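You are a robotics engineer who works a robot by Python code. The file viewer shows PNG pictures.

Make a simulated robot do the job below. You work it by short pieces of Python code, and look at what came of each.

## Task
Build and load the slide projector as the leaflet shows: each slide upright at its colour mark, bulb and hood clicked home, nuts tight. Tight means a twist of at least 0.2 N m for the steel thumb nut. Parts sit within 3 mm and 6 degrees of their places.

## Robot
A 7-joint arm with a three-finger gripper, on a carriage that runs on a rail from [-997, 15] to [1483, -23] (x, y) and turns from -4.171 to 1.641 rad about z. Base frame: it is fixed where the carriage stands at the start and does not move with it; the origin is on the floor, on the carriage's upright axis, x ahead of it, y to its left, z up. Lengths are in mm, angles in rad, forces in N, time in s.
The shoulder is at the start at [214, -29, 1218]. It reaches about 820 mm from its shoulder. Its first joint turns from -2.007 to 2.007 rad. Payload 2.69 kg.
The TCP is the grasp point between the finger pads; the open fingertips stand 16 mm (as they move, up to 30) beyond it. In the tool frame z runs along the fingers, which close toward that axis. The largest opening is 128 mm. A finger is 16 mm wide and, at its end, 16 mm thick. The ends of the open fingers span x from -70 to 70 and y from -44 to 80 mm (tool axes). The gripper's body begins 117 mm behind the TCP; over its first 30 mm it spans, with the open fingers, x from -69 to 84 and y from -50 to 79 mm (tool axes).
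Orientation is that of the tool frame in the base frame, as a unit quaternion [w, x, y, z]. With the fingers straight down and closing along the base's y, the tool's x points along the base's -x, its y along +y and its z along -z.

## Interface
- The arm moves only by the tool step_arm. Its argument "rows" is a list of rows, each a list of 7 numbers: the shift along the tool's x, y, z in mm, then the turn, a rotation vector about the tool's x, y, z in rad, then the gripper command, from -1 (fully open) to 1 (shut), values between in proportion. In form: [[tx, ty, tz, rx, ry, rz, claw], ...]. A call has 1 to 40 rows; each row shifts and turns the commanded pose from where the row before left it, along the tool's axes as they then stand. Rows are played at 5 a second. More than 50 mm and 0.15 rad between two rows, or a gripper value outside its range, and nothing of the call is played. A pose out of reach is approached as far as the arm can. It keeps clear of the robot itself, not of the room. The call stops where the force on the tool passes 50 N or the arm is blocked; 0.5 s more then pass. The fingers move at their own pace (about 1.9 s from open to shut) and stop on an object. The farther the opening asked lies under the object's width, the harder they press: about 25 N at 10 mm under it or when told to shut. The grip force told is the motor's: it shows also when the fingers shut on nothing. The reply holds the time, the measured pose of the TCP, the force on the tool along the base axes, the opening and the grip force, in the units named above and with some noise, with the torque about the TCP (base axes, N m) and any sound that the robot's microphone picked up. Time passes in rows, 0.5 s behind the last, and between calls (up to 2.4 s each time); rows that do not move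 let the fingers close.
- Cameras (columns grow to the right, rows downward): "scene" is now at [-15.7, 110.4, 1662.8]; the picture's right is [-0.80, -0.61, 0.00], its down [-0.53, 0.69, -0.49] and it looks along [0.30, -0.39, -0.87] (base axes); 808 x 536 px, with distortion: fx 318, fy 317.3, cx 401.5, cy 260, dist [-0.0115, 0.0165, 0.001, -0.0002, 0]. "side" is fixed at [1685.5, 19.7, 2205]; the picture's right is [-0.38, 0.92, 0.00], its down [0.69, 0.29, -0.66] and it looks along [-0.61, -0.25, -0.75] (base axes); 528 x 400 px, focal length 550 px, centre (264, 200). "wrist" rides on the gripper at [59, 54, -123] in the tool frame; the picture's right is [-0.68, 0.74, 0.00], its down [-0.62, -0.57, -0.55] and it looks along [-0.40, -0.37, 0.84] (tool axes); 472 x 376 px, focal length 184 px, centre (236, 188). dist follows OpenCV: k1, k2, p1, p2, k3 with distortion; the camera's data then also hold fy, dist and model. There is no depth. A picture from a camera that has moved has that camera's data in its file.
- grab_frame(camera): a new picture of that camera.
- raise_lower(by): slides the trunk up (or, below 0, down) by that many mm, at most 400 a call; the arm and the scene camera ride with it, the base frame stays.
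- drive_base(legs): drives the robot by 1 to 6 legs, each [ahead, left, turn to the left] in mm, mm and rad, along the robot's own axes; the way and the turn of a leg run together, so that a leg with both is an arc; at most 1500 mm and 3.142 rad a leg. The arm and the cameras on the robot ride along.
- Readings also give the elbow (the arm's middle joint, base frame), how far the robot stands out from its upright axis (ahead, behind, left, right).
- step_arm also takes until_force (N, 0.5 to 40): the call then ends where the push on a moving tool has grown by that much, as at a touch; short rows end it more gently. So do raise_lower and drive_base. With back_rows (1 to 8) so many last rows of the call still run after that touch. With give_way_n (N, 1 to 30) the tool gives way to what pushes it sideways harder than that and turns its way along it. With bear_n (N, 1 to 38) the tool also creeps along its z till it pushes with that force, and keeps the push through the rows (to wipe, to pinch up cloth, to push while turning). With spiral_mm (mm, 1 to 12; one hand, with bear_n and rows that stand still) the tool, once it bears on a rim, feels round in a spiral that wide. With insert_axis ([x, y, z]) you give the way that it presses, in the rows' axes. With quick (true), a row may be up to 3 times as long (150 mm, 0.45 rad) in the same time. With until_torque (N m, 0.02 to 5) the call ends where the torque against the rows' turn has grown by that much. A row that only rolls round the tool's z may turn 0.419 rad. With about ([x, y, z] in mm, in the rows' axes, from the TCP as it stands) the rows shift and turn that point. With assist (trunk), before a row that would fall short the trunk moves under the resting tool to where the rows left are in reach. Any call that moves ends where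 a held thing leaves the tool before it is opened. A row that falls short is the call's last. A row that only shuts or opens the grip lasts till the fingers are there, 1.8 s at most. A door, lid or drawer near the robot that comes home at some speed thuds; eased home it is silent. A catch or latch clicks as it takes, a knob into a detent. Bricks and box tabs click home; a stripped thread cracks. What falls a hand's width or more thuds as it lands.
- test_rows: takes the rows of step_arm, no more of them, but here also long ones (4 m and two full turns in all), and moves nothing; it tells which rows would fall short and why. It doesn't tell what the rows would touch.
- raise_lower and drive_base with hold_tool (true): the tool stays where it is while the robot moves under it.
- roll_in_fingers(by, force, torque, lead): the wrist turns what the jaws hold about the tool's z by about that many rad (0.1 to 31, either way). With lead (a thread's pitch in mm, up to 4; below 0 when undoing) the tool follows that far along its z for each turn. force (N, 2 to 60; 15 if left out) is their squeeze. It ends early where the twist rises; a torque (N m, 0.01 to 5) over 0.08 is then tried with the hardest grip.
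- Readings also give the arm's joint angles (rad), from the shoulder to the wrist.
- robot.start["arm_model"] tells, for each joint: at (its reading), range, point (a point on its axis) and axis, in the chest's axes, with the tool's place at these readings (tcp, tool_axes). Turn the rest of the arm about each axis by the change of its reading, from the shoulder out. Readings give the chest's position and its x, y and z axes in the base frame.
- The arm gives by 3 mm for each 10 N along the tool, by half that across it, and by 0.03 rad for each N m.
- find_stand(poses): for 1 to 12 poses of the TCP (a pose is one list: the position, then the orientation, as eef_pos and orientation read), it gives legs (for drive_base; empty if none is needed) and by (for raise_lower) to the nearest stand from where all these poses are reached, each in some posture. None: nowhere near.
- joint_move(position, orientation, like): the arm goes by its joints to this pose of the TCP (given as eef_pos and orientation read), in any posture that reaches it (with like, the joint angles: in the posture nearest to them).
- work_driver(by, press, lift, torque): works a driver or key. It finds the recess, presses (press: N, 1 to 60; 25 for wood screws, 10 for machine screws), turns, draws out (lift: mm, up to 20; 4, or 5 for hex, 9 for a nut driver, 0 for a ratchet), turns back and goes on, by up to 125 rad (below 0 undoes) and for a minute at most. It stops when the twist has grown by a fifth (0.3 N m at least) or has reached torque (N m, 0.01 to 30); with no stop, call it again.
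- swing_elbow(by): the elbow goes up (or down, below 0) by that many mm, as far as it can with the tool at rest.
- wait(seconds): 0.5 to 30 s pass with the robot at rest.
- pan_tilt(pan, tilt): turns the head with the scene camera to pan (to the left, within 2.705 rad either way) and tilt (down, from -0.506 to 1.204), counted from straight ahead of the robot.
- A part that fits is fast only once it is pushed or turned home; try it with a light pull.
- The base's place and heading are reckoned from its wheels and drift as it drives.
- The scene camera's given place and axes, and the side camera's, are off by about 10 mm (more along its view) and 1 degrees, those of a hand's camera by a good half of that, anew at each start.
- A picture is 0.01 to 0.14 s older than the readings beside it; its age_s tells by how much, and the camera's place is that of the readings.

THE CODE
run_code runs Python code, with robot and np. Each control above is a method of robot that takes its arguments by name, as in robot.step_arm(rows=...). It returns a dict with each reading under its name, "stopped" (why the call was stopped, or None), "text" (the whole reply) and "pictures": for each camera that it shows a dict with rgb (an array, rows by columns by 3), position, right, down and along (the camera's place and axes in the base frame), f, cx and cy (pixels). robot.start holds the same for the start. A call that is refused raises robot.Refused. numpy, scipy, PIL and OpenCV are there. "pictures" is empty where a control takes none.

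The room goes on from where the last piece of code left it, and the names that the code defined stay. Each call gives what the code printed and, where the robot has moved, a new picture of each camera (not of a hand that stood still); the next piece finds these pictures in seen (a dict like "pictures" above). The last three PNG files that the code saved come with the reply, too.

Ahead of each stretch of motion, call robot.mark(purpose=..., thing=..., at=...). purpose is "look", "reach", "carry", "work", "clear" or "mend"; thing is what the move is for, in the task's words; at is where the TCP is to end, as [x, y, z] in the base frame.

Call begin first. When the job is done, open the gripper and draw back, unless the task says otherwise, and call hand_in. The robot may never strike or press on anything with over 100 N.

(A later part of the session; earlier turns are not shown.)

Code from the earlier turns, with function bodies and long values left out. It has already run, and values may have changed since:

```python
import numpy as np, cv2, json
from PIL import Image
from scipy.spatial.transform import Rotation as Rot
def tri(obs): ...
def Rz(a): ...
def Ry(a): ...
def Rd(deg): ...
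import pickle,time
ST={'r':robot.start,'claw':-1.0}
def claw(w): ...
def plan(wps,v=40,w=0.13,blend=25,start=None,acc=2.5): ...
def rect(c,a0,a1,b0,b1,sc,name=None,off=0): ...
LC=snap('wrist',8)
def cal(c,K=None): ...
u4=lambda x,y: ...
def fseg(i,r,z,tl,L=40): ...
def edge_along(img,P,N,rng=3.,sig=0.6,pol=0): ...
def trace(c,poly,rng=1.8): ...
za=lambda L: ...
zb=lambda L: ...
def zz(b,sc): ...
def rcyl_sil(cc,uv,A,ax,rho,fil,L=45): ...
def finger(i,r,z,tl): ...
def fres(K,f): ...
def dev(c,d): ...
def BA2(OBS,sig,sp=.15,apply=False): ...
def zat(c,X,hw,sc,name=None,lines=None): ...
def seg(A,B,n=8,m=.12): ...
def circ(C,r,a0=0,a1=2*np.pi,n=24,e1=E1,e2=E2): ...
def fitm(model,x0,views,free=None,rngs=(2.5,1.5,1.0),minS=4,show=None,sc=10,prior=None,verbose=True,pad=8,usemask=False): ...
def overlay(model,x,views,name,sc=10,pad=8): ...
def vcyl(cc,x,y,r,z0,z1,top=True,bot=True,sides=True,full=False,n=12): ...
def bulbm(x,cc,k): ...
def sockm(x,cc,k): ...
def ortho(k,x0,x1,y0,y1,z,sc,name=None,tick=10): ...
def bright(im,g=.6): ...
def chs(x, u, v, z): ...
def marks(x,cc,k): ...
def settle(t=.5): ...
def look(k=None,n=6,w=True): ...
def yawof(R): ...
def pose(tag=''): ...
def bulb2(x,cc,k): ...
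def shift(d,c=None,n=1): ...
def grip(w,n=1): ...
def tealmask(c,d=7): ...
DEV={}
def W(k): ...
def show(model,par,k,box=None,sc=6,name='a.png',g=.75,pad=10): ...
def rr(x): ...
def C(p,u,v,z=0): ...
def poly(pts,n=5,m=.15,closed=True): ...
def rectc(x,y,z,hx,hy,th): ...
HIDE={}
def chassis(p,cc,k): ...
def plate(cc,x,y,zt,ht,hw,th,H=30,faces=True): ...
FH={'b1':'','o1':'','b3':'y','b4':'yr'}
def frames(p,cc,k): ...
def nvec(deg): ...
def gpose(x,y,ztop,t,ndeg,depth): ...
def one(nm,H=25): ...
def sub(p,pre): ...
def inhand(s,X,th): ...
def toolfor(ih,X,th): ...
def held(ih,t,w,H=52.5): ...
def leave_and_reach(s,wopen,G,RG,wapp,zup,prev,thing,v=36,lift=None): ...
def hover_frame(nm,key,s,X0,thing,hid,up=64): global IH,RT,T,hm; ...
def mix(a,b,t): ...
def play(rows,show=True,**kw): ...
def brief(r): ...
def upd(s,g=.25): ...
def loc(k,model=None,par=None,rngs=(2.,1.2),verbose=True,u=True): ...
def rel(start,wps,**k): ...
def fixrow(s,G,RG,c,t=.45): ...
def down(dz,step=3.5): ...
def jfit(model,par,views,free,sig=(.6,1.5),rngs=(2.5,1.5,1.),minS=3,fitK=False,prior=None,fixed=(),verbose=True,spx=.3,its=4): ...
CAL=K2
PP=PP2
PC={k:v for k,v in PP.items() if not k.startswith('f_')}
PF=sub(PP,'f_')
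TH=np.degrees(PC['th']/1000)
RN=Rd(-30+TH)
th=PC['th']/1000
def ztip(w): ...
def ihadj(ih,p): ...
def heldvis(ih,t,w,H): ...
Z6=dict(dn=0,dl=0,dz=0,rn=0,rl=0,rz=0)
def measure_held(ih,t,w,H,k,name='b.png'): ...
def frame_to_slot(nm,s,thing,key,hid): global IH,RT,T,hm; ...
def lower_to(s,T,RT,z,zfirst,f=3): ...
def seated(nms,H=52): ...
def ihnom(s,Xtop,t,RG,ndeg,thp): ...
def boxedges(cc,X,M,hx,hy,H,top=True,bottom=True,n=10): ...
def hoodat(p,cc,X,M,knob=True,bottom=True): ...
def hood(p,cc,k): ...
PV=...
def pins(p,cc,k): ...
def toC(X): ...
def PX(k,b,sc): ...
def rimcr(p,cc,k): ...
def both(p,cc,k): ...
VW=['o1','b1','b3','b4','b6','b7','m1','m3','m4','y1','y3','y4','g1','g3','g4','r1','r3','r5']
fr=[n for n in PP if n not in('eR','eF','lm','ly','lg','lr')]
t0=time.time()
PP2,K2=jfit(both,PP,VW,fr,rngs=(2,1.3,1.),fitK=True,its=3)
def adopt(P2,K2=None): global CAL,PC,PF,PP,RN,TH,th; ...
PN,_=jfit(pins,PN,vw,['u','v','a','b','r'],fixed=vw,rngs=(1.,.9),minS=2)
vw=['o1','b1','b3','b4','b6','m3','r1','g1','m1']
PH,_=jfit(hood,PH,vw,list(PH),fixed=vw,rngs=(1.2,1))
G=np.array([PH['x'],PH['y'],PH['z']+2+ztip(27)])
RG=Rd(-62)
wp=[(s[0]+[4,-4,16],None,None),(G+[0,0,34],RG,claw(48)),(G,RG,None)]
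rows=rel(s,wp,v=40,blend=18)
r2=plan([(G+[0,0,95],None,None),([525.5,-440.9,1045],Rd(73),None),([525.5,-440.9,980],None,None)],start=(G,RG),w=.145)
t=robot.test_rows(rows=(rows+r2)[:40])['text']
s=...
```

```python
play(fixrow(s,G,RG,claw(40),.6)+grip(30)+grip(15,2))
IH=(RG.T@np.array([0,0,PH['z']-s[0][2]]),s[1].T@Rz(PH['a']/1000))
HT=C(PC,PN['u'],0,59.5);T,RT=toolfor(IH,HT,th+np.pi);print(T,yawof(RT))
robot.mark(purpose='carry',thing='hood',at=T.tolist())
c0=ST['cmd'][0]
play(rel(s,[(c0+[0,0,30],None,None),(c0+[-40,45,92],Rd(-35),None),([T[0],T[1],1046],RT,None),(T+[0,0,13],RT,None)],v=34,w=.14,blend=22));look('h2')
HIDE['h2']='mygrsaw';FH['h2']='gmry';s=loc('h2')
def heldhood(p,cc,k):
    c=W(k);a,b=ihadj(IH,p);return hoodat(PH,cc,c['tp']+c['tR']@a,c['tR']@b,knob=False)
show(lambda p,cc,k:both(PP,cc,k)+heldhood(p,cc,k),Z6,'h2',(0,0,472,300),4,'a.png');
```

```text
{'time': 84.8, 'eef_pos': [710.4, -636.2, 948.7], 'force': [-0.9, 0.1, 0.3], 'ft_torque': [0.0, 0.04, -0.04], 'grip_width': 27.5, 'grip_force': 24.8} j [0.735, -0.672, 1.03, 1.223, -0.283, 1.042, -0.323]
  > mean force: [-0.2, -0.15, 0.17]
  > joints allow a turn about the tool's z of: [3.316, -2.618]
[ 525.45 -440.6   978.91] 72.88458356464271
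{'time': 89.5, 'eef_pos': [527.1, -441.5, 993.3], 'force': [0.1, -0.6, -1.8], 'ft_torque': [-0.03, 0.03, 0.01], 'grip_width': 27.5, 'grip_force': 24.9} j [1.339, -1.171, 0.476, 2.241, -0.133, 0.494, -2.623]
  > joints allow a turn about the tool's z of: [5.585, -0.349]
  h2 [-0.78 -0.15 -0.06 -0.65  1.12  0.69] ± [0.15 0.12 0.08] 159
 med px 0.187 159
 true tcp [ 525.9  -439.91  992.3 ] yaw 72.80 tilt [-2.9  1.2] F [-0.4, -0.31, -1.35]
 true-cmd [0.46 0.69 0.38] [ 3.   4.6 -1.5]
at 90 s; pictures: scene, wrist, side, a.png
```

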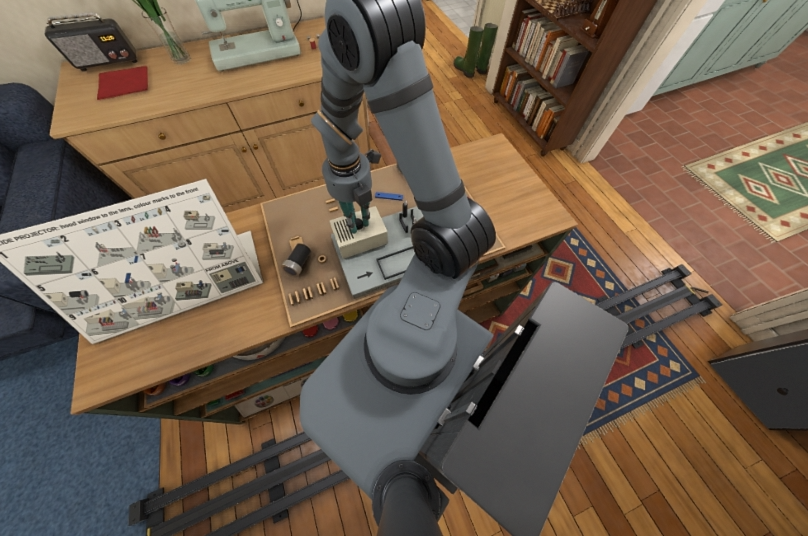

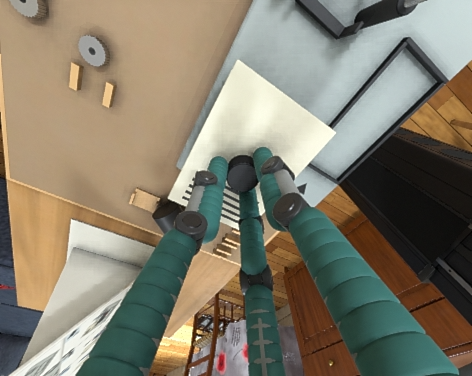

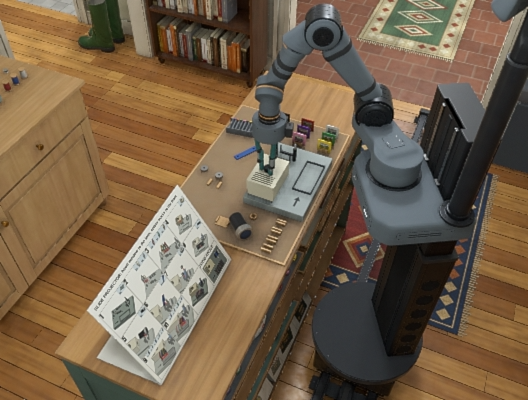

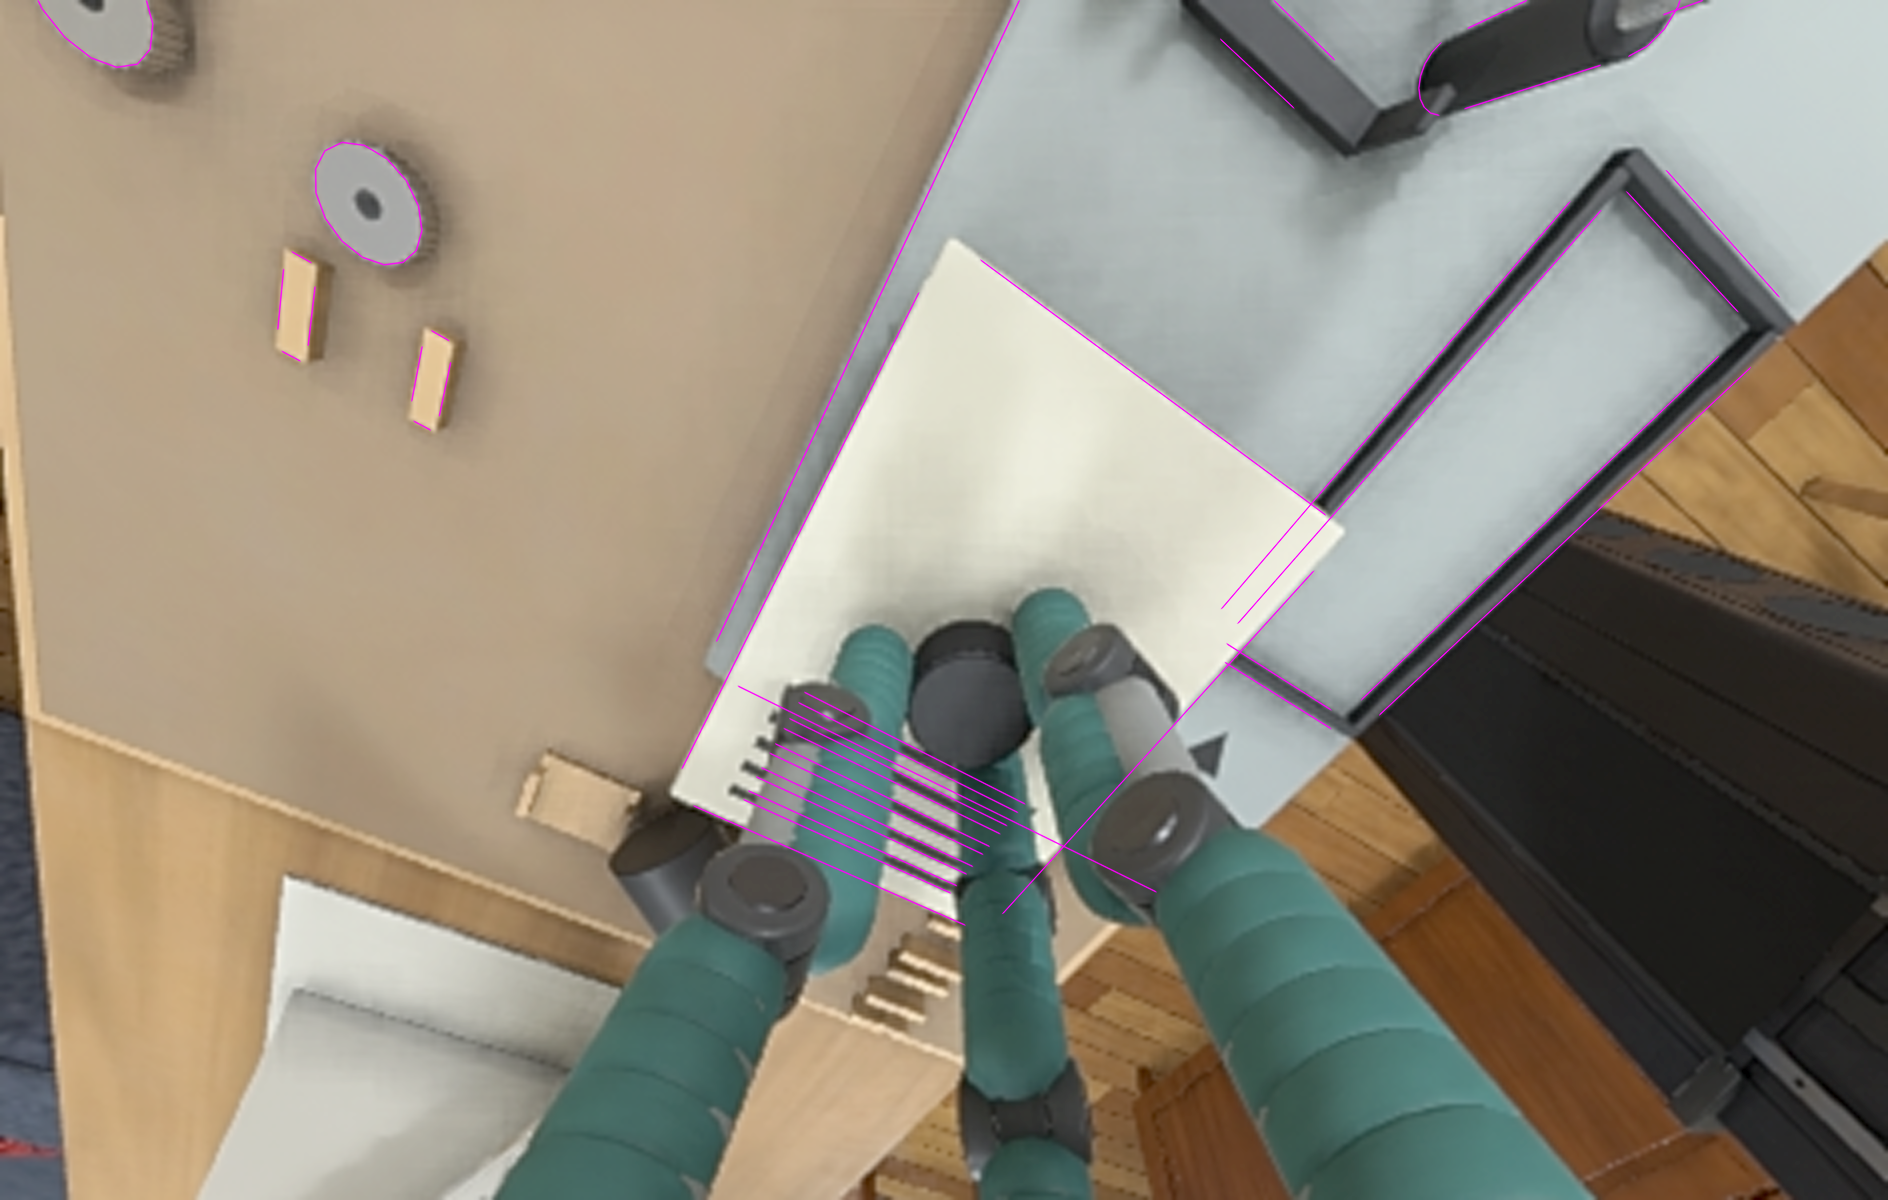

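```python
p,_=jfit(heldhood,Z6,['h2'],list(Z6),fixed=['h2'],rngs=(1.3,.9),prior=dict(dn=(0,.3),dl=(0,.3),dz=(0,.5),rn=(0,4),rl=(0,4),rz=(0,20)))
IH=ihadj(IH,p);T,RT=toolfor(IH,HT,th+np.pi);print(T-s[0],(Rot.from_matrix(RT@s[1].T).as_rotvec()*1000).round(1))
robot.mark(purpose='work',thing='hood',at=T.tolist())
rows=fixrow(s,T+[0,0,11],RT,ST['claw'],.4)
r=play(rows+down(6,2)+down(9,3),until_force=9);look('h3');HIDE['h3']=HIDE['h2'];FH['h3']='gmry';s=loc('h3');print(T-s[0])
```

```text
dn=0.15±0.06 dl=-0.00±0.07 dz=-0.14±0.17 rn=3.54±2.94 rl=3.76±2.84 rz=-1.34±1.47
 med px 0.117 45
[ -0.19  -0.81 -13.24] [ 0.6 -0.9  2.8]
{'time': 92.1, 'eef_pos': [525.9, -441.7, 978.7], 'force': [-2.1, 0.6, 1.3], 'ft_torque': [0.02, -0.03, 0.04], 'grip_width': 27.5, 'grip_force': 25.0} j [1.34, -1.173, 0.518, 2.243, -0.117, 0.44, -2.611]
  > joints allow a turn about the tool's z of: [5.76, -0.349]
  > heard: snap
  > stopped in row 7: the force on the tool changed by as much as was asked; the commanded pose now lies on the row's line, as far along as the tool got
  h3 [ 0.25  0.44  0.43 -2.01  1.57  2.5 ] ± [0.13 0.11 0.07] 183
 med px 0.203 183
 true tcp [ 525.61 -440.55  979.4 ] yaw 72.87 tilt [-2.2  0.7] F [-2.31, 0.56, 0.44]
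[ 0.1  -0.16 -0.35]
at 93 s; pictures: scene, wrist, side
```

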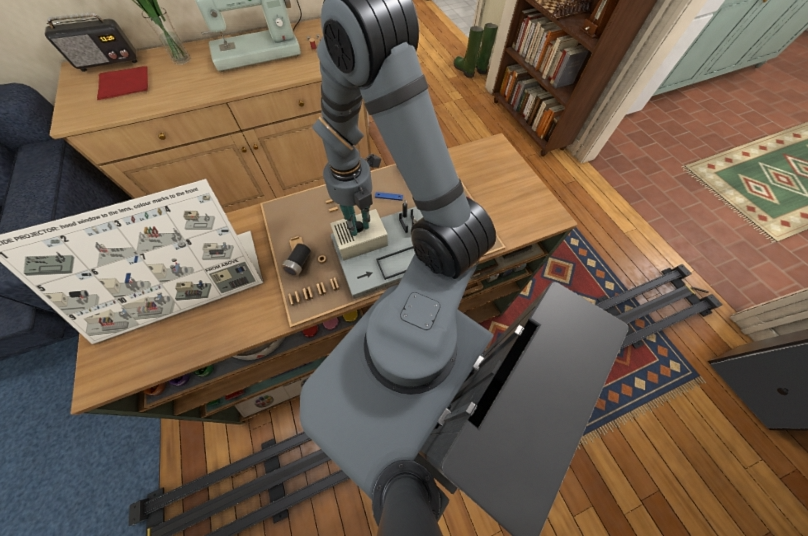

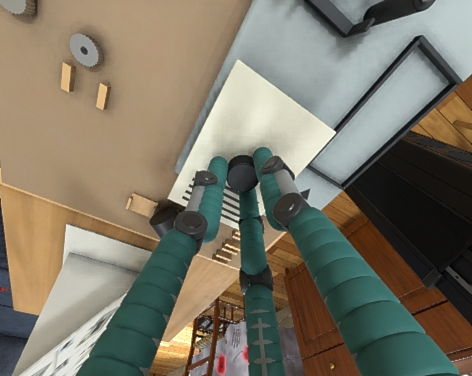

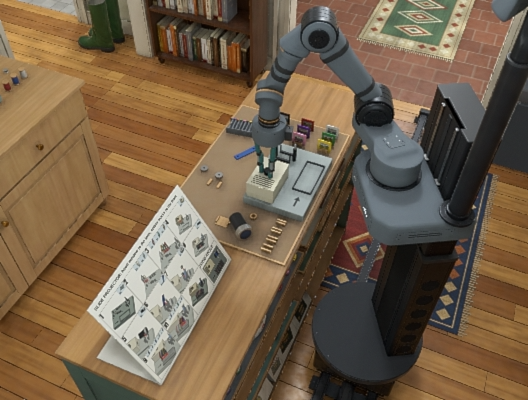

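```python
r=play(down(-2.0)+[[0,0,0,0,0,0,ST['claw']]]*3)
def hcyl(cc,A,ax,r,t0,t1,ends=(True,True),n=9):
    """cylinder from A+ax*t0 to A+ax*t1: side outlines and the outer halves of its ends"""
    d=cc['position']-A;dp=d-ax*(d@ax);e1=dp/np.linalg.norm(dp);e2=np.cross(ax,e1);b=np.arccos(r/np.linalg.norm(dp));out=[]
    for sg in(1,-1):
        q=A+r*(np.cos(b)*e1+sg*np.sin(b)*e2);out.append(seg(q+ax*t0,q+ax*t1,n,.1))
    for t,sg,on in((t0,-1,ends[0]),(t1,1,ends[1])):
        if not on: continue
        out.append(circ(A+ax*t,r,-b*.9,b*.9,n,e1,e2))
        if sg*(d@ax-t)>0 and on is True: out.append(circ(A+ax*t,r,b*1.05,2*np.pi-b*1.05,n,e1,e2))
    return out
def lensat(p,cc,A,ax):
    return hcyl(cc,A,ax,p['r1'],-p['L1'],-3,(True,False))+hcyl(cc,A,ax,p['r2'],0,p['L2'],('near',True),n=7)
def lens(p,cc,k):
    a,b=p['a']/1000,p['b']/1000;return lensat(p,cc,np.array([p['x'],p['y'],p['z']]),np.array([np.cos(a)*np.cos(b),np.sin(a)*np.cos(b),np.sin(b)]))
print(tri([(cal(W('o1')),*u4(1250,530)),(cal(W('y3')),383,183),(cal(W('r5')),412,196),(cal(W('m2')),178,222)]))
PL=dict(x=722,y=-450,z=885,a=780,b=60,r1=22,r2=26,L1=61,L2=20)
Image.fromarray(np.hstack([show(lens,PL,'o1',(260,100,345,175),7,None),show(lens,PL,'y3',(320,150,420,225),7,None),show(lens,PL,'m2',(105,175,200,250),7,None)])).save('a.png')
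```

```text
{'time': 93.4, 'eef_pos': [525.9, -441.7, 978.8], 'force': [0.4, 1.7, -6.5], 'ft_torque': [-0.04, 0.0, -0.06], 'grip_width': 27.5, 'grip_force': 25.2} j [1.342, -1.173, 0.517, 2.246, -0.115, 0.44, -2.611]
  > mean force: [-0.13, 0.59, -6.46]
  > joints allow a turn about the tool's z of: [5.76, -0.349]
(array([ 729.2 , -441.76,  880.61]), [[0.3, -0.1], [-2.3, 0.9], [2.2, -1.1], [-0.3, 0.0]])
at 93 s; pictures: scene, wrist, side, a.png
```

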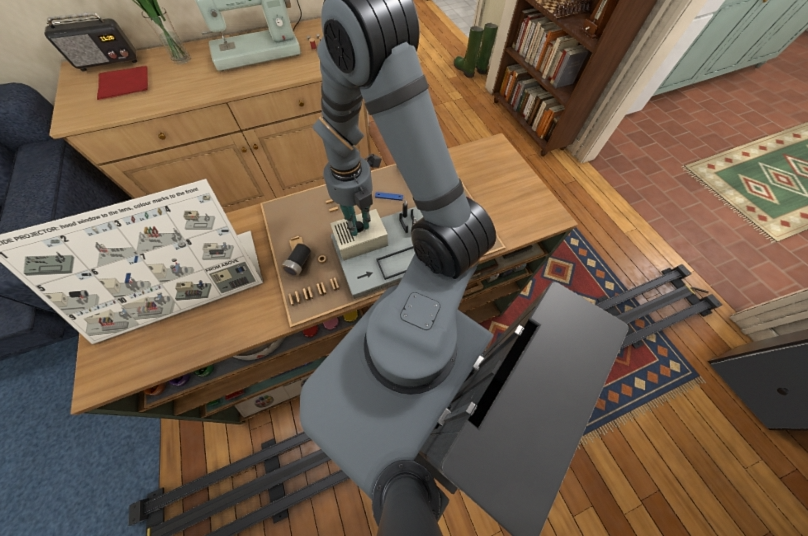

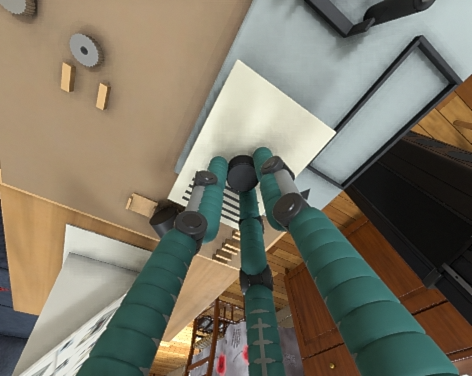

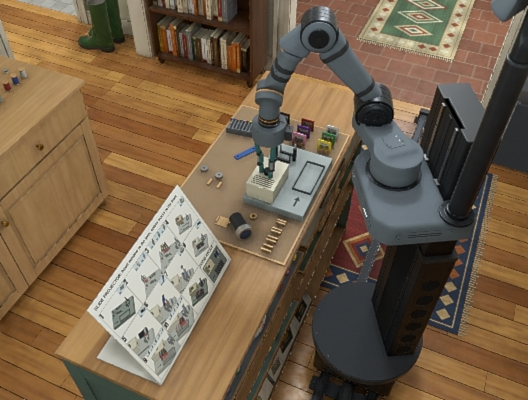

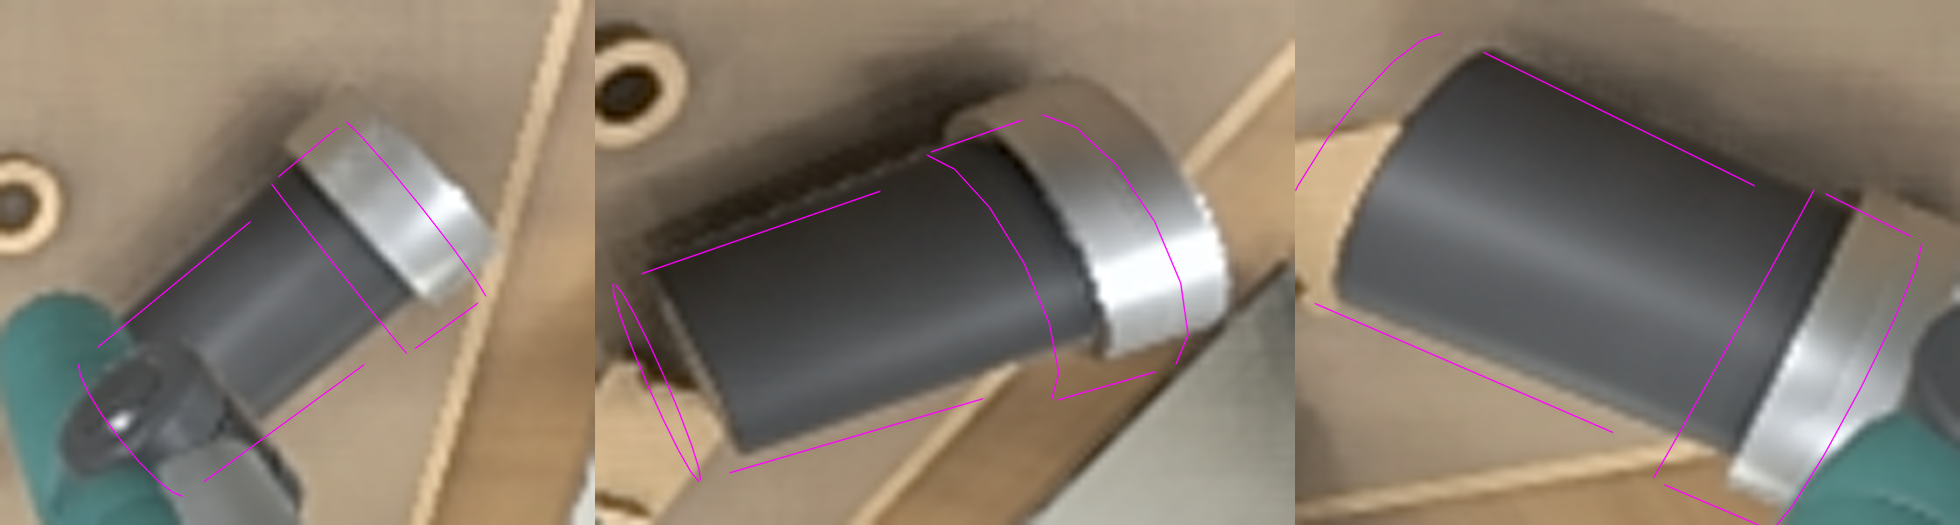

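```python
PL=dict(x=726.5,y=-441.5,z=885,a=840,b=60,r1=22,r2=26,L1=61,L2=20)
vw=['o1','y3','y4','g3','r3','r5','m2','m1','b1']
PL,_=jfit(lens,PL,vw,list(PL),fixed=vw,rngs=(3,2,1.3,1))
Image.fromarray(np.hstack([show(lens,PL,'o1',(260,100,345,175),7,None),show(lens,PL,'y3',(320,150,420,225),7,None),show(lens,PL,'m2',(105,175,200,250),7,None)])).save('a.png')
im=rect(LC,112,222,-150,-55,14).astype(float).mean(2)
from scipy.ndimage import gaussian_filter1d
from scipy.signal import find_peaks
for nm,(y0,y1) in dict(mid=(420,570),nutB=(318,332),nutF=(650,664),top=(240,252)).items():
    pr=im[y0:y1].mean(0);g=gaussian_filter1d(pr,5,order=1);pk,_=find_peaks(abs(g),height=.8);print(nm,[(int(i),round(float(g[i]),1)) for i in pk if i>60])
```

```text
x=724.63±0.12 y=-439.74±0.08 z=884.37±0.13 a=847.01±2.06 b=68.77±2.24 r1=21.71±0.06 r2=25.95±0.06 L1=61.94±0.08 L2=17.86±0.09
 med px 0.187 389
mid [(97, -4.9), (156, 4.4), (180, -6.2), (201, 5.1), (221, -5.0), (240, 4.8), (259, -4.9), (278, 5.0), (298, -5.0), (317, 5.0), (337, -5.1), (358, 5.6), (405, -2.8), (518, 3.2), (772, -3.7), (1025, -3.1), (1123, 2.0), (1225, -1.3), (1321, 5.1), (1400, -2.9), (1425, 1.1), (1497, 5.7)]
nutB [(96, -4.7), (157, 3.8), (180, -1.4), (225, -1.0), (243, 1.0), (263, -1.4), (283, 1.6), (302, -1.5), (322, 1.3), (341, -1.3), (362, 1.2), (771, -3.7), (1105, -0.8), (1131, 3.1), (1163, -3.6), (1200, 4.8), (1236, -3.2), (1258, 1.2), (1497, 5.0)]
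nutF [(98, -5.1), (156, 3.9), (179, -4.7), (199, 3.6), (219, -3.6), (238, 3.9), (257, -4.2), (276, 4.4), (296, -4.4), (315, 4.5), (335, -4.6), (357, 4.6), (771, -3.4), (1106, -1.4), (1127, 3.1), (1164, -4.5), (1200, 5.2), (1235, -3.3), (1256, 1.3), (1496, 5.2)]
top [(97, -5.0), (1499, 5.9)]
at 93 s; pictures: a.png
```

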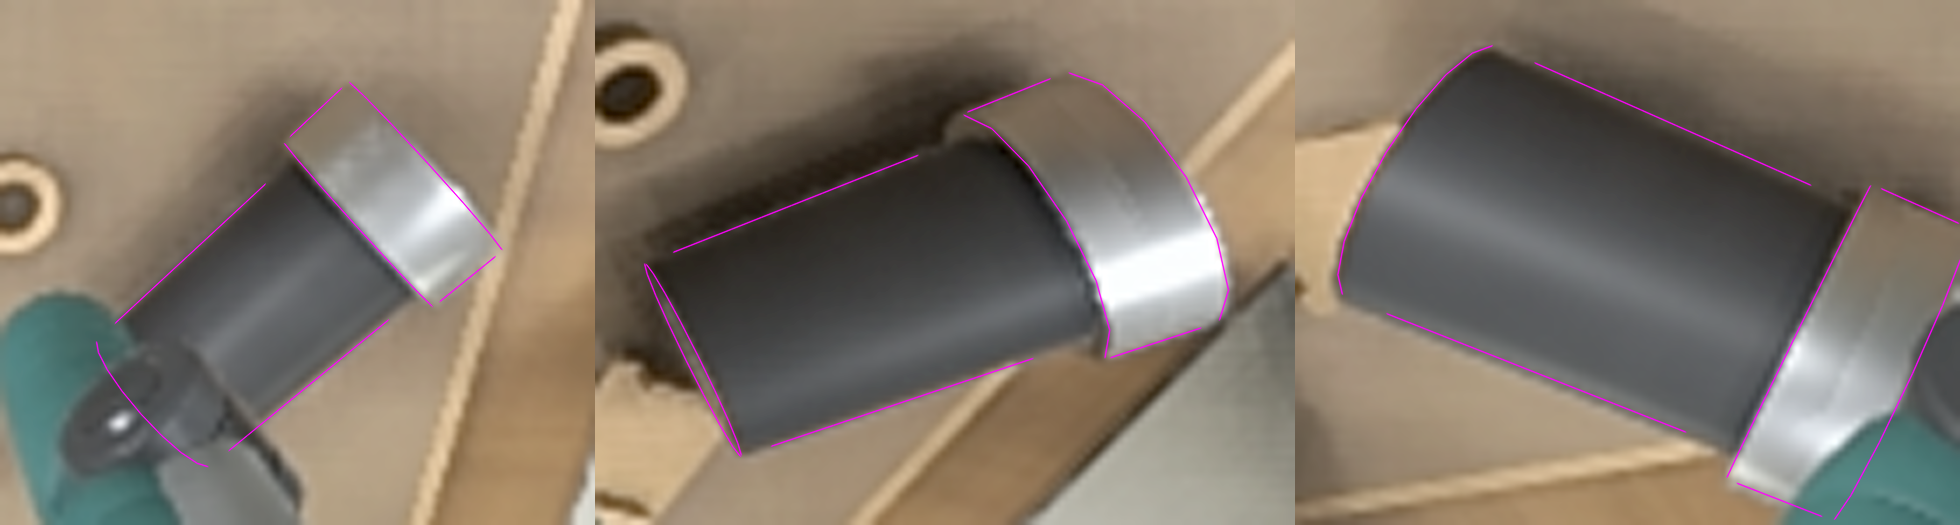

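```python
la,lb=PL['a']/1000,PL['b']/1000
ML=Rz(la)@Ry(-lb);LS=np.array([PL['x'],PL['y'],PL['z']])
MD=Rz(th+np.pi);LD=C(PC,PC['Pu']-29,PC['Pv']*.5,PC['Uh']+22)
off=np.array([-12.5+17.3,0,ztip(53)-1.0])
s=ST['cmd']
for nm,y0 in(('f1',-90),('f2',-210)):
    RG=ML@Rd(y0);G=LS+ML@off;RT=MD@Rd(y0);T=LD+MD@off
    ymid=(73+(48.5+y0))/2
    wp=[(s[0]+[0,0,28],None,None),([640,-430,1005],Rd(ymid),None),(G+[0,0,45],RG,None),(G,RG,None),(G+[0,0,110],None,None),([530,-420,1030],Rd(48.5+y0+65),None),(T+[0,0,75],RT,None),(T,RT,None)]
    rows=plan(wp,start=s,v=90,w=.3);print(nm,len(rows),G,T,robot.test_rows(rows=rows)['text'])
```

```text
f1 20 [ 726.49 -437.64  913.43] [ 341.04 -437.74  946.72] would fall short: row 17, 18, 19, 20 (row 17: joint 7 at its end (1 is at the shoulder); short by 8.0 mm and 0.052 rad; another posture of the arm reaches the last pose; with assist the robot looks for a place from which the rows are in reach)
f2 27 [ 726.49 -437.64  913.43] [ 341.04 -437.74  946.72] every row is in reach
at 93 s; pictures: scene, wrist, side
```

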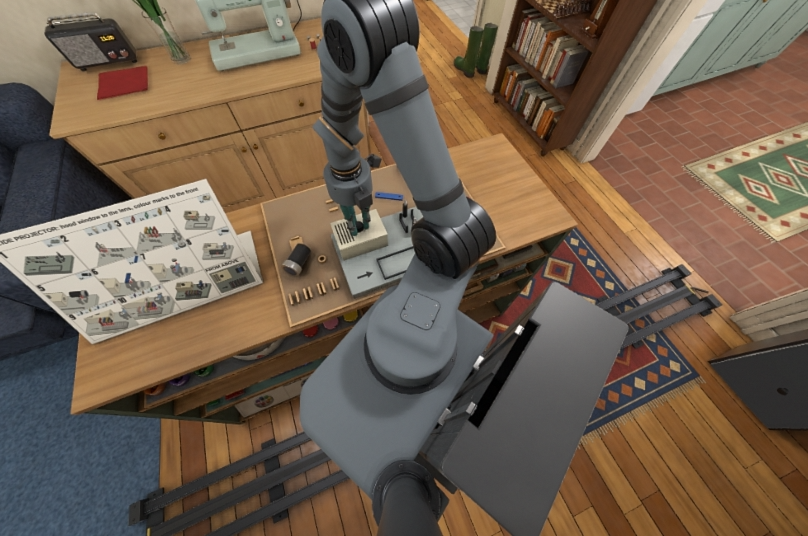

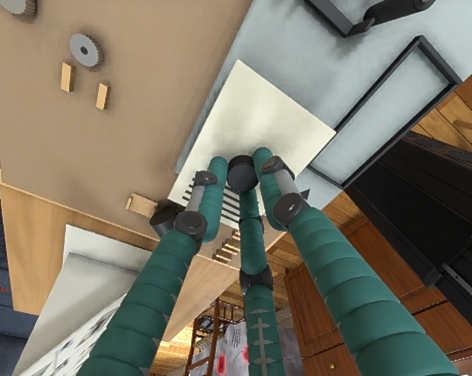

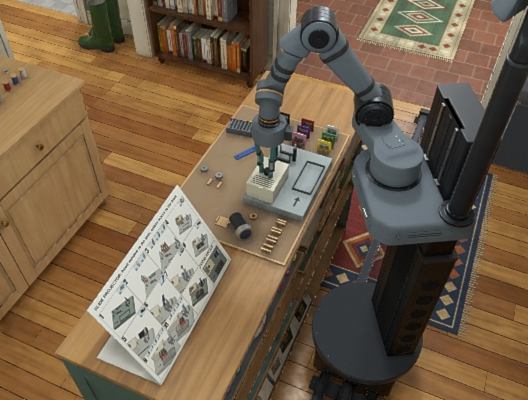

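```python
RG=ML@Rd(-210);G=LS+ML@off
robot.mark(purpose='clear',thing='hood',at=(s[0]+[0,0,26]).tolist())
play([[0,0,2,0,0,0,claw(40)]],show=False)
s=ST['cmd']
robot.mark(purpose='reach',thing='lens',at=G.tolist())
play(rel(s,[(s[0]+[0,0,28],Rd(55),claw(44)),([630,-432,1000],Rd(-50),claw(56)),(G+ML@[0,0,52],Rz(.3)@RG,claw(70)),(G+ML@[0,0,22],RG,claw(70))],v=40,w=.148,blend=15));look('l1')
HIDE['l1']='mygrsdnRPU';FH['l1']='gmry'
def hoodfix(cc): return hoodat(PH,cc,HT,Rz(th+np.pi),knob=True,bottom=False)
s=loc('l1',lambda p,cc,k:both(PP,cc,k)+lens(PL,cc,k)+hoodfix(cc),{'q':0});print(G-s[0])
show(lambda p,cc,k:both(PP,cc,k)+lens(PL,cc,k)+hoodfix(cc),{},'l1',(0,0,472,330),4,'a.png');
```

```text
{'time': 100.9, 'eef_pos': [726.7, -439.0, 935.1], 'force': [-0.5, -0.2, -0.1], 'ft_torque': [0.01, 0.02, 0.03], 'grip_width': 69.1, 'grip_force': 0.1} j [0.782, -0.99, 0.707, 2.11, 0.112, 0.398, 1.655]
  > joints allow a turn about the tool's z of: [1.571, -4.712]
  l1 [-0.56  0.19 -1.28  1.64 -1.01 -0.92] ± [0.09 0.09 0.15] 216
 med px 0.157 216
 true tcp [ 725.83 -438.23  934.45] yaw -161.25 tilt [44.  56.8] F [0.11, -0.41, -0.03]
 true-cmd [ 0.35  0.54 -0.93] [5.1 1.2 5.1]
[  0.65   0.59 -21.02]
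at 101 s; pictures: scene, wrist, side, a.png
```

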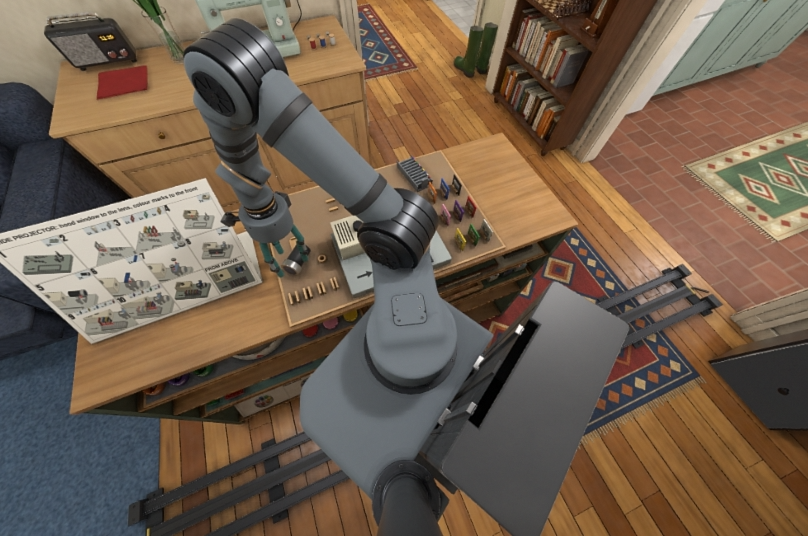

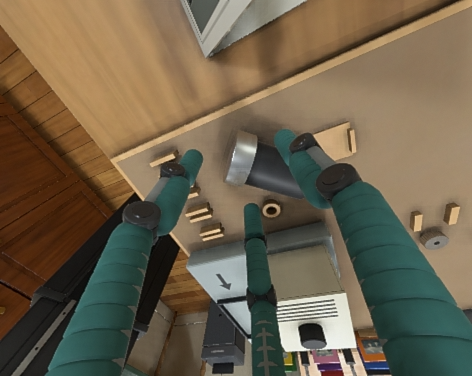

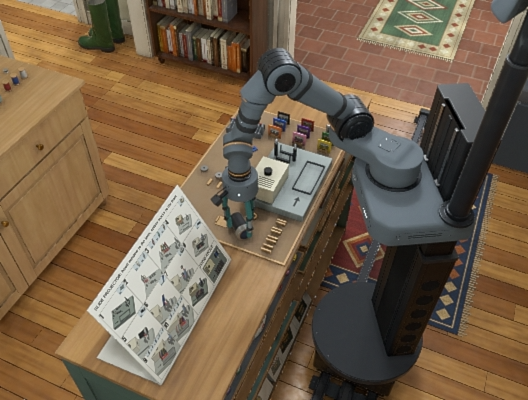

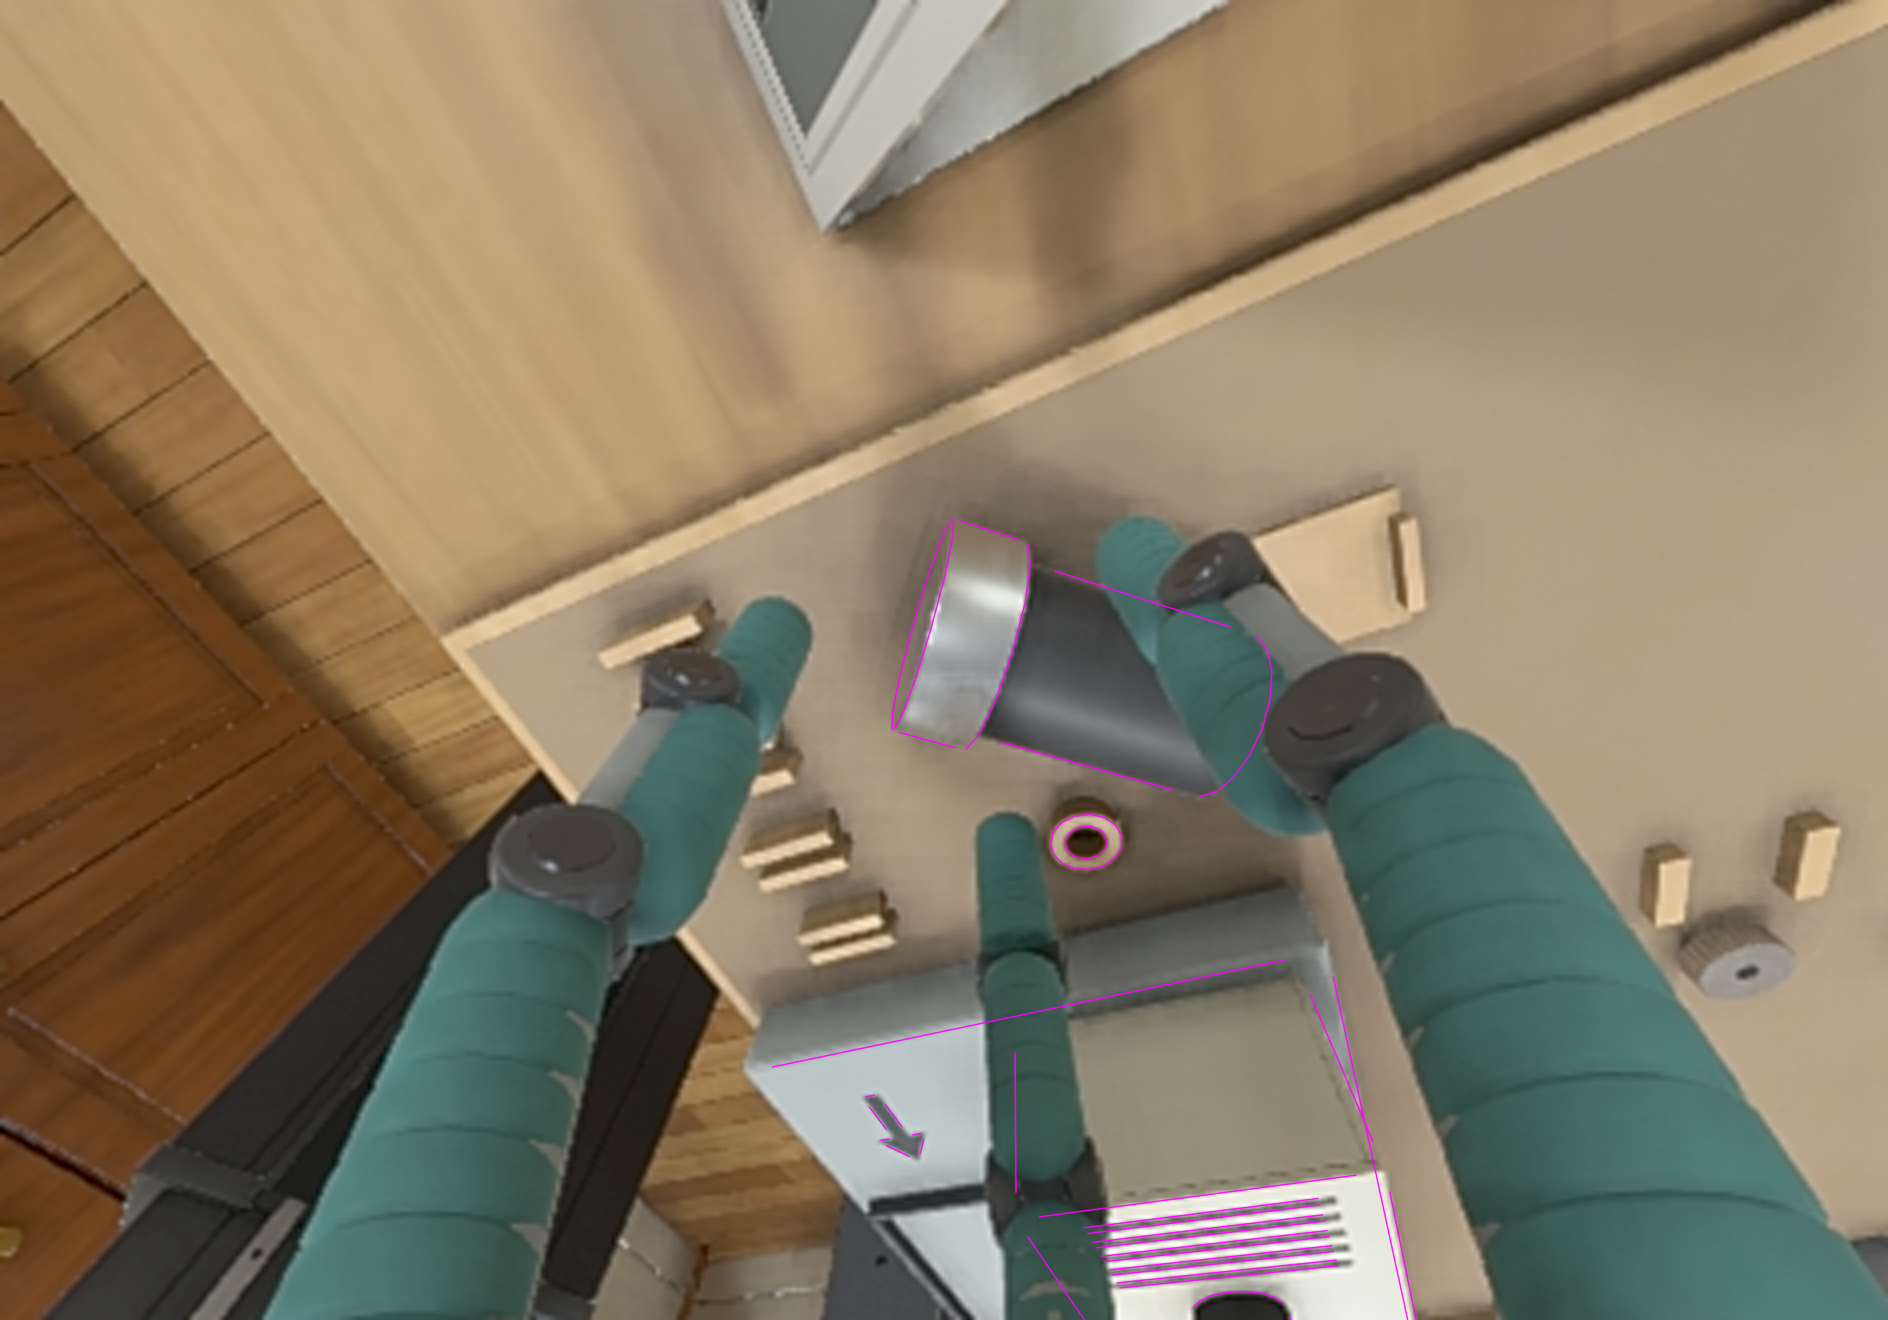

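```python
robot.mark(purpose='reach',thing='lens',at=G.tolist())
play(plan([(G,RG,claw(64))],start=mix(ST['cmd'],s,.3),v=12)+grip(56)+grip(41,2));look('l2',w=False)
robot.mark(purpose='carry',thing='lens',at=(LD+MD@off).tolist())
play(down(-14,5));look('l3')
def lensfit(k,p0,pr=None):
    p,_=jfit(lens,p0,[k],['x','y','z','a','b'],fixed=[k],rngs=(2.5,1.5,1),prior=pr);return p
for k in('l2','l3'): HIDE[k]=HIDE['l1'];FH[k]='gmry'
s=loc('l3',lambda p,cc,k:both(PP,cc,k)+hoodfix(cc),{'q':0})
p3=lensfit('l3',{**PL,'z':PL['z']+14})
Image.fromarray(np.hstack([show(lens,PL,'l2',(190,120,340,230),6,None),show(lens,p3,'l3',(190,120,340,230),6,None)])).save('a.png')
```

```text
{'time': 103.8, 'eef_pos': [725.6, -437.7, 914.8], 'force': [0.6, -0.5, 0.5], 'ft_torque': [-0.04, 0.0, 0.0], 'grip_width': 52.2, 'grip_force': 25.3} j [0.803, -1.021, 0.77, 2.117, 0.183, 0.302, 1.648]
  > mean force: [0.19, -0.99, -0.09]
  > joints allow a turn about the tool's z of: [1.92, -4.712]
{'time': 104.9, 'eef_pos': [726.9, -438.2, 928.1], 'force': [0.6, -0.3, -1.0], 'ft_torque': [0.0, -0.03, 0.03], 'grip_width': 52.2, 'grip_force': 24.7} j [0.785, -0.998, 0.724, 2.126, 0.141, 0.347, 1.662]
  > joints allow a turn about the tool's z of: [1.745, -4.712]
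  l3 [-0.2  -0.76 -1.38 -0.46 -0.24 -0.74] ± [0.15 0.17 0.17] 168
 med px 0.186 168
 true tcp [ 725.69 -437.75  927.35] yaw -161.75 tilt [47.9 46.2] F [-0.16, 0.21, -1.73]
 true-cmd [-0.73  0.04 -0.29] [-4.  -1.9 -3. ]
x=724.08±0.21 y=-440.29±0.12 z=897.68±0.36 a=831.75±3.14 b=59.18±5.36
 med px 0.245 35
at 105 s; pictures: scene, wrist, side, a.png
```

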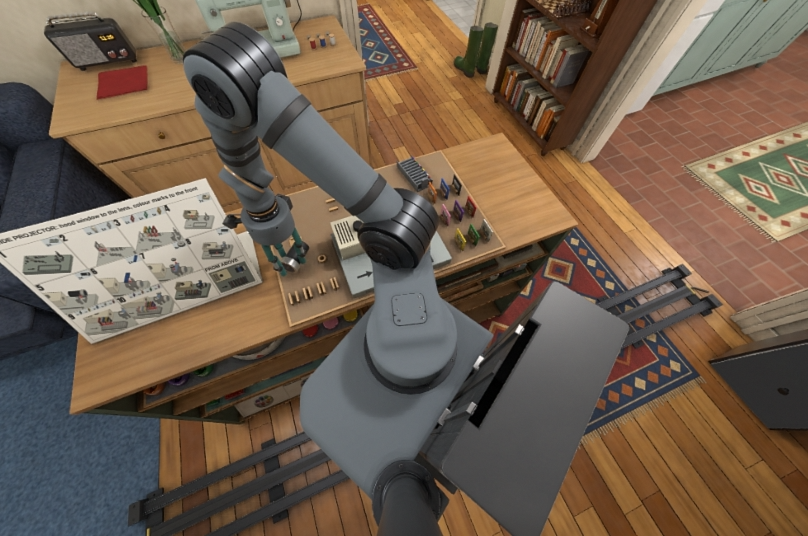

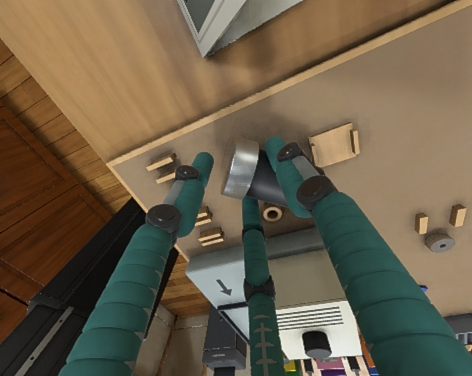

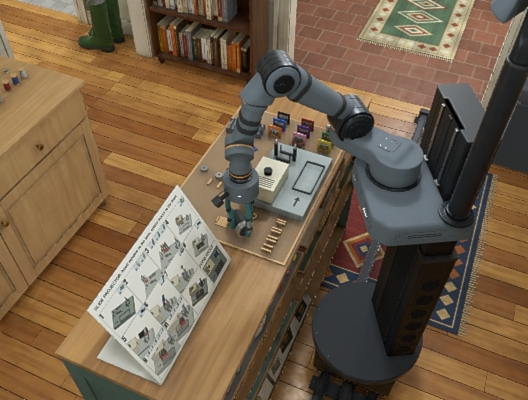

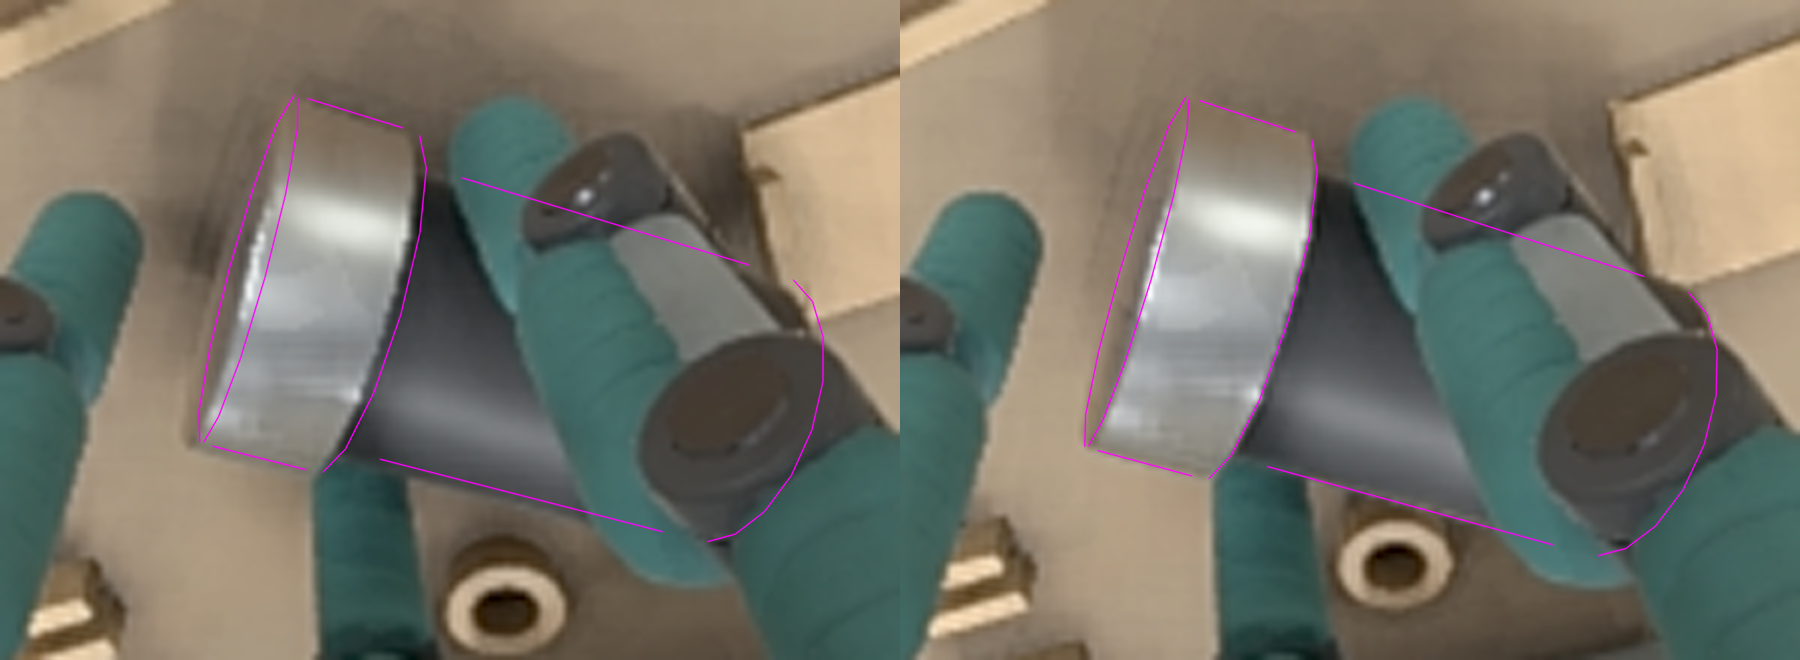

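```python
def lensM(p): return Rz(p['a']/1000)@Ry(-p['b']/1000)
IH=(s[1].T@(np.array([p3['x'],p3['y'],p3['z']])-s[0]),s[1].T@lensM(p3));print(IH[0],IH[1].T@IH[0])
RT=MD@Rd(-210);T=LD-RT@IH[0];print(T)
c0=ST['cmd'][0]
robot.mark(purpose='carry',thing='lens',at=T.tolist())
play(rel(s,[(c0+[0,0,40],None,None),([670,-425,1030],Rd(-135),None),([T[0],T[1],1030],RT,None),([T[0],T[1],997],RT,None)],v=36,w=.12,blend=22));look('l4')
HIDE['l4']='mygrsdnwUe';FH['l4']='gmry'
scene1=lambda p,cc,k:both(PP,cc,k)+hoodfix(cc)
s=loc('l4',scene1,{'q':0})
X=s[0]+s[1]@IH[0];M=s[1]@IH[1]
p4=lensfit('l4',{**PL,'x':X[0],'y':X[1],'z':X[2],'a':1000*np.arctan2(M[1,0],M[0,0]),'b':1000*np.arcsin(M[2,0])});print(X,LD,(th+np.pi)*1000)
show(lambda p,cc,k:scene1(p,cc,k)+lens(p4,cc,k),{},'l4',(0,0,472,300),4,'a.png');
```

```text
[-4.1   2.76 29.42] [ -4.72  -0.52 -29.45]
[ 340.9  -438.08  947.33]
{'time': 110.4, 'eef_pos': [342.2, -439.2, 996.7], 'force': [-0.2, -0.3, -1.8], 'ft_torque': [-0.01, 0.04, 0.0], 'grip_width': 52.2, 'grip_force': 24.8} j [1.546, -0.815, 0.51, 2.166, -0.14, 0.538, -1.396]
  > joints allow a turn about the tool's z of: [4.712, -1.571]
  l4 [-1.6   0.08  0.07  0.54 -1.06  1.44] ± [0.1  0.1  0.17] 264
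 med px 0.203 264
 true tcp [ 341.03 -439.73  996.46] yaw -30.70 tilt [-0.5 -1. ] F [-0.04, 0.23, -1.45]
 true-cmd [ 0.13 -1.65 -0.54] [-1.   0.5  4.5]
x=345.77±0.11 y=-439.86±0.17 z=966.34±0.32 a=3126.65±2.77 b=1.99±4.08
 med px 0.211 37
[ 345.96 -439.48  967.04] [ 345.84 -437.82  917.92] 3124.8870335988277
at 111 s; pictures: scene, wrist, side, a.png
```

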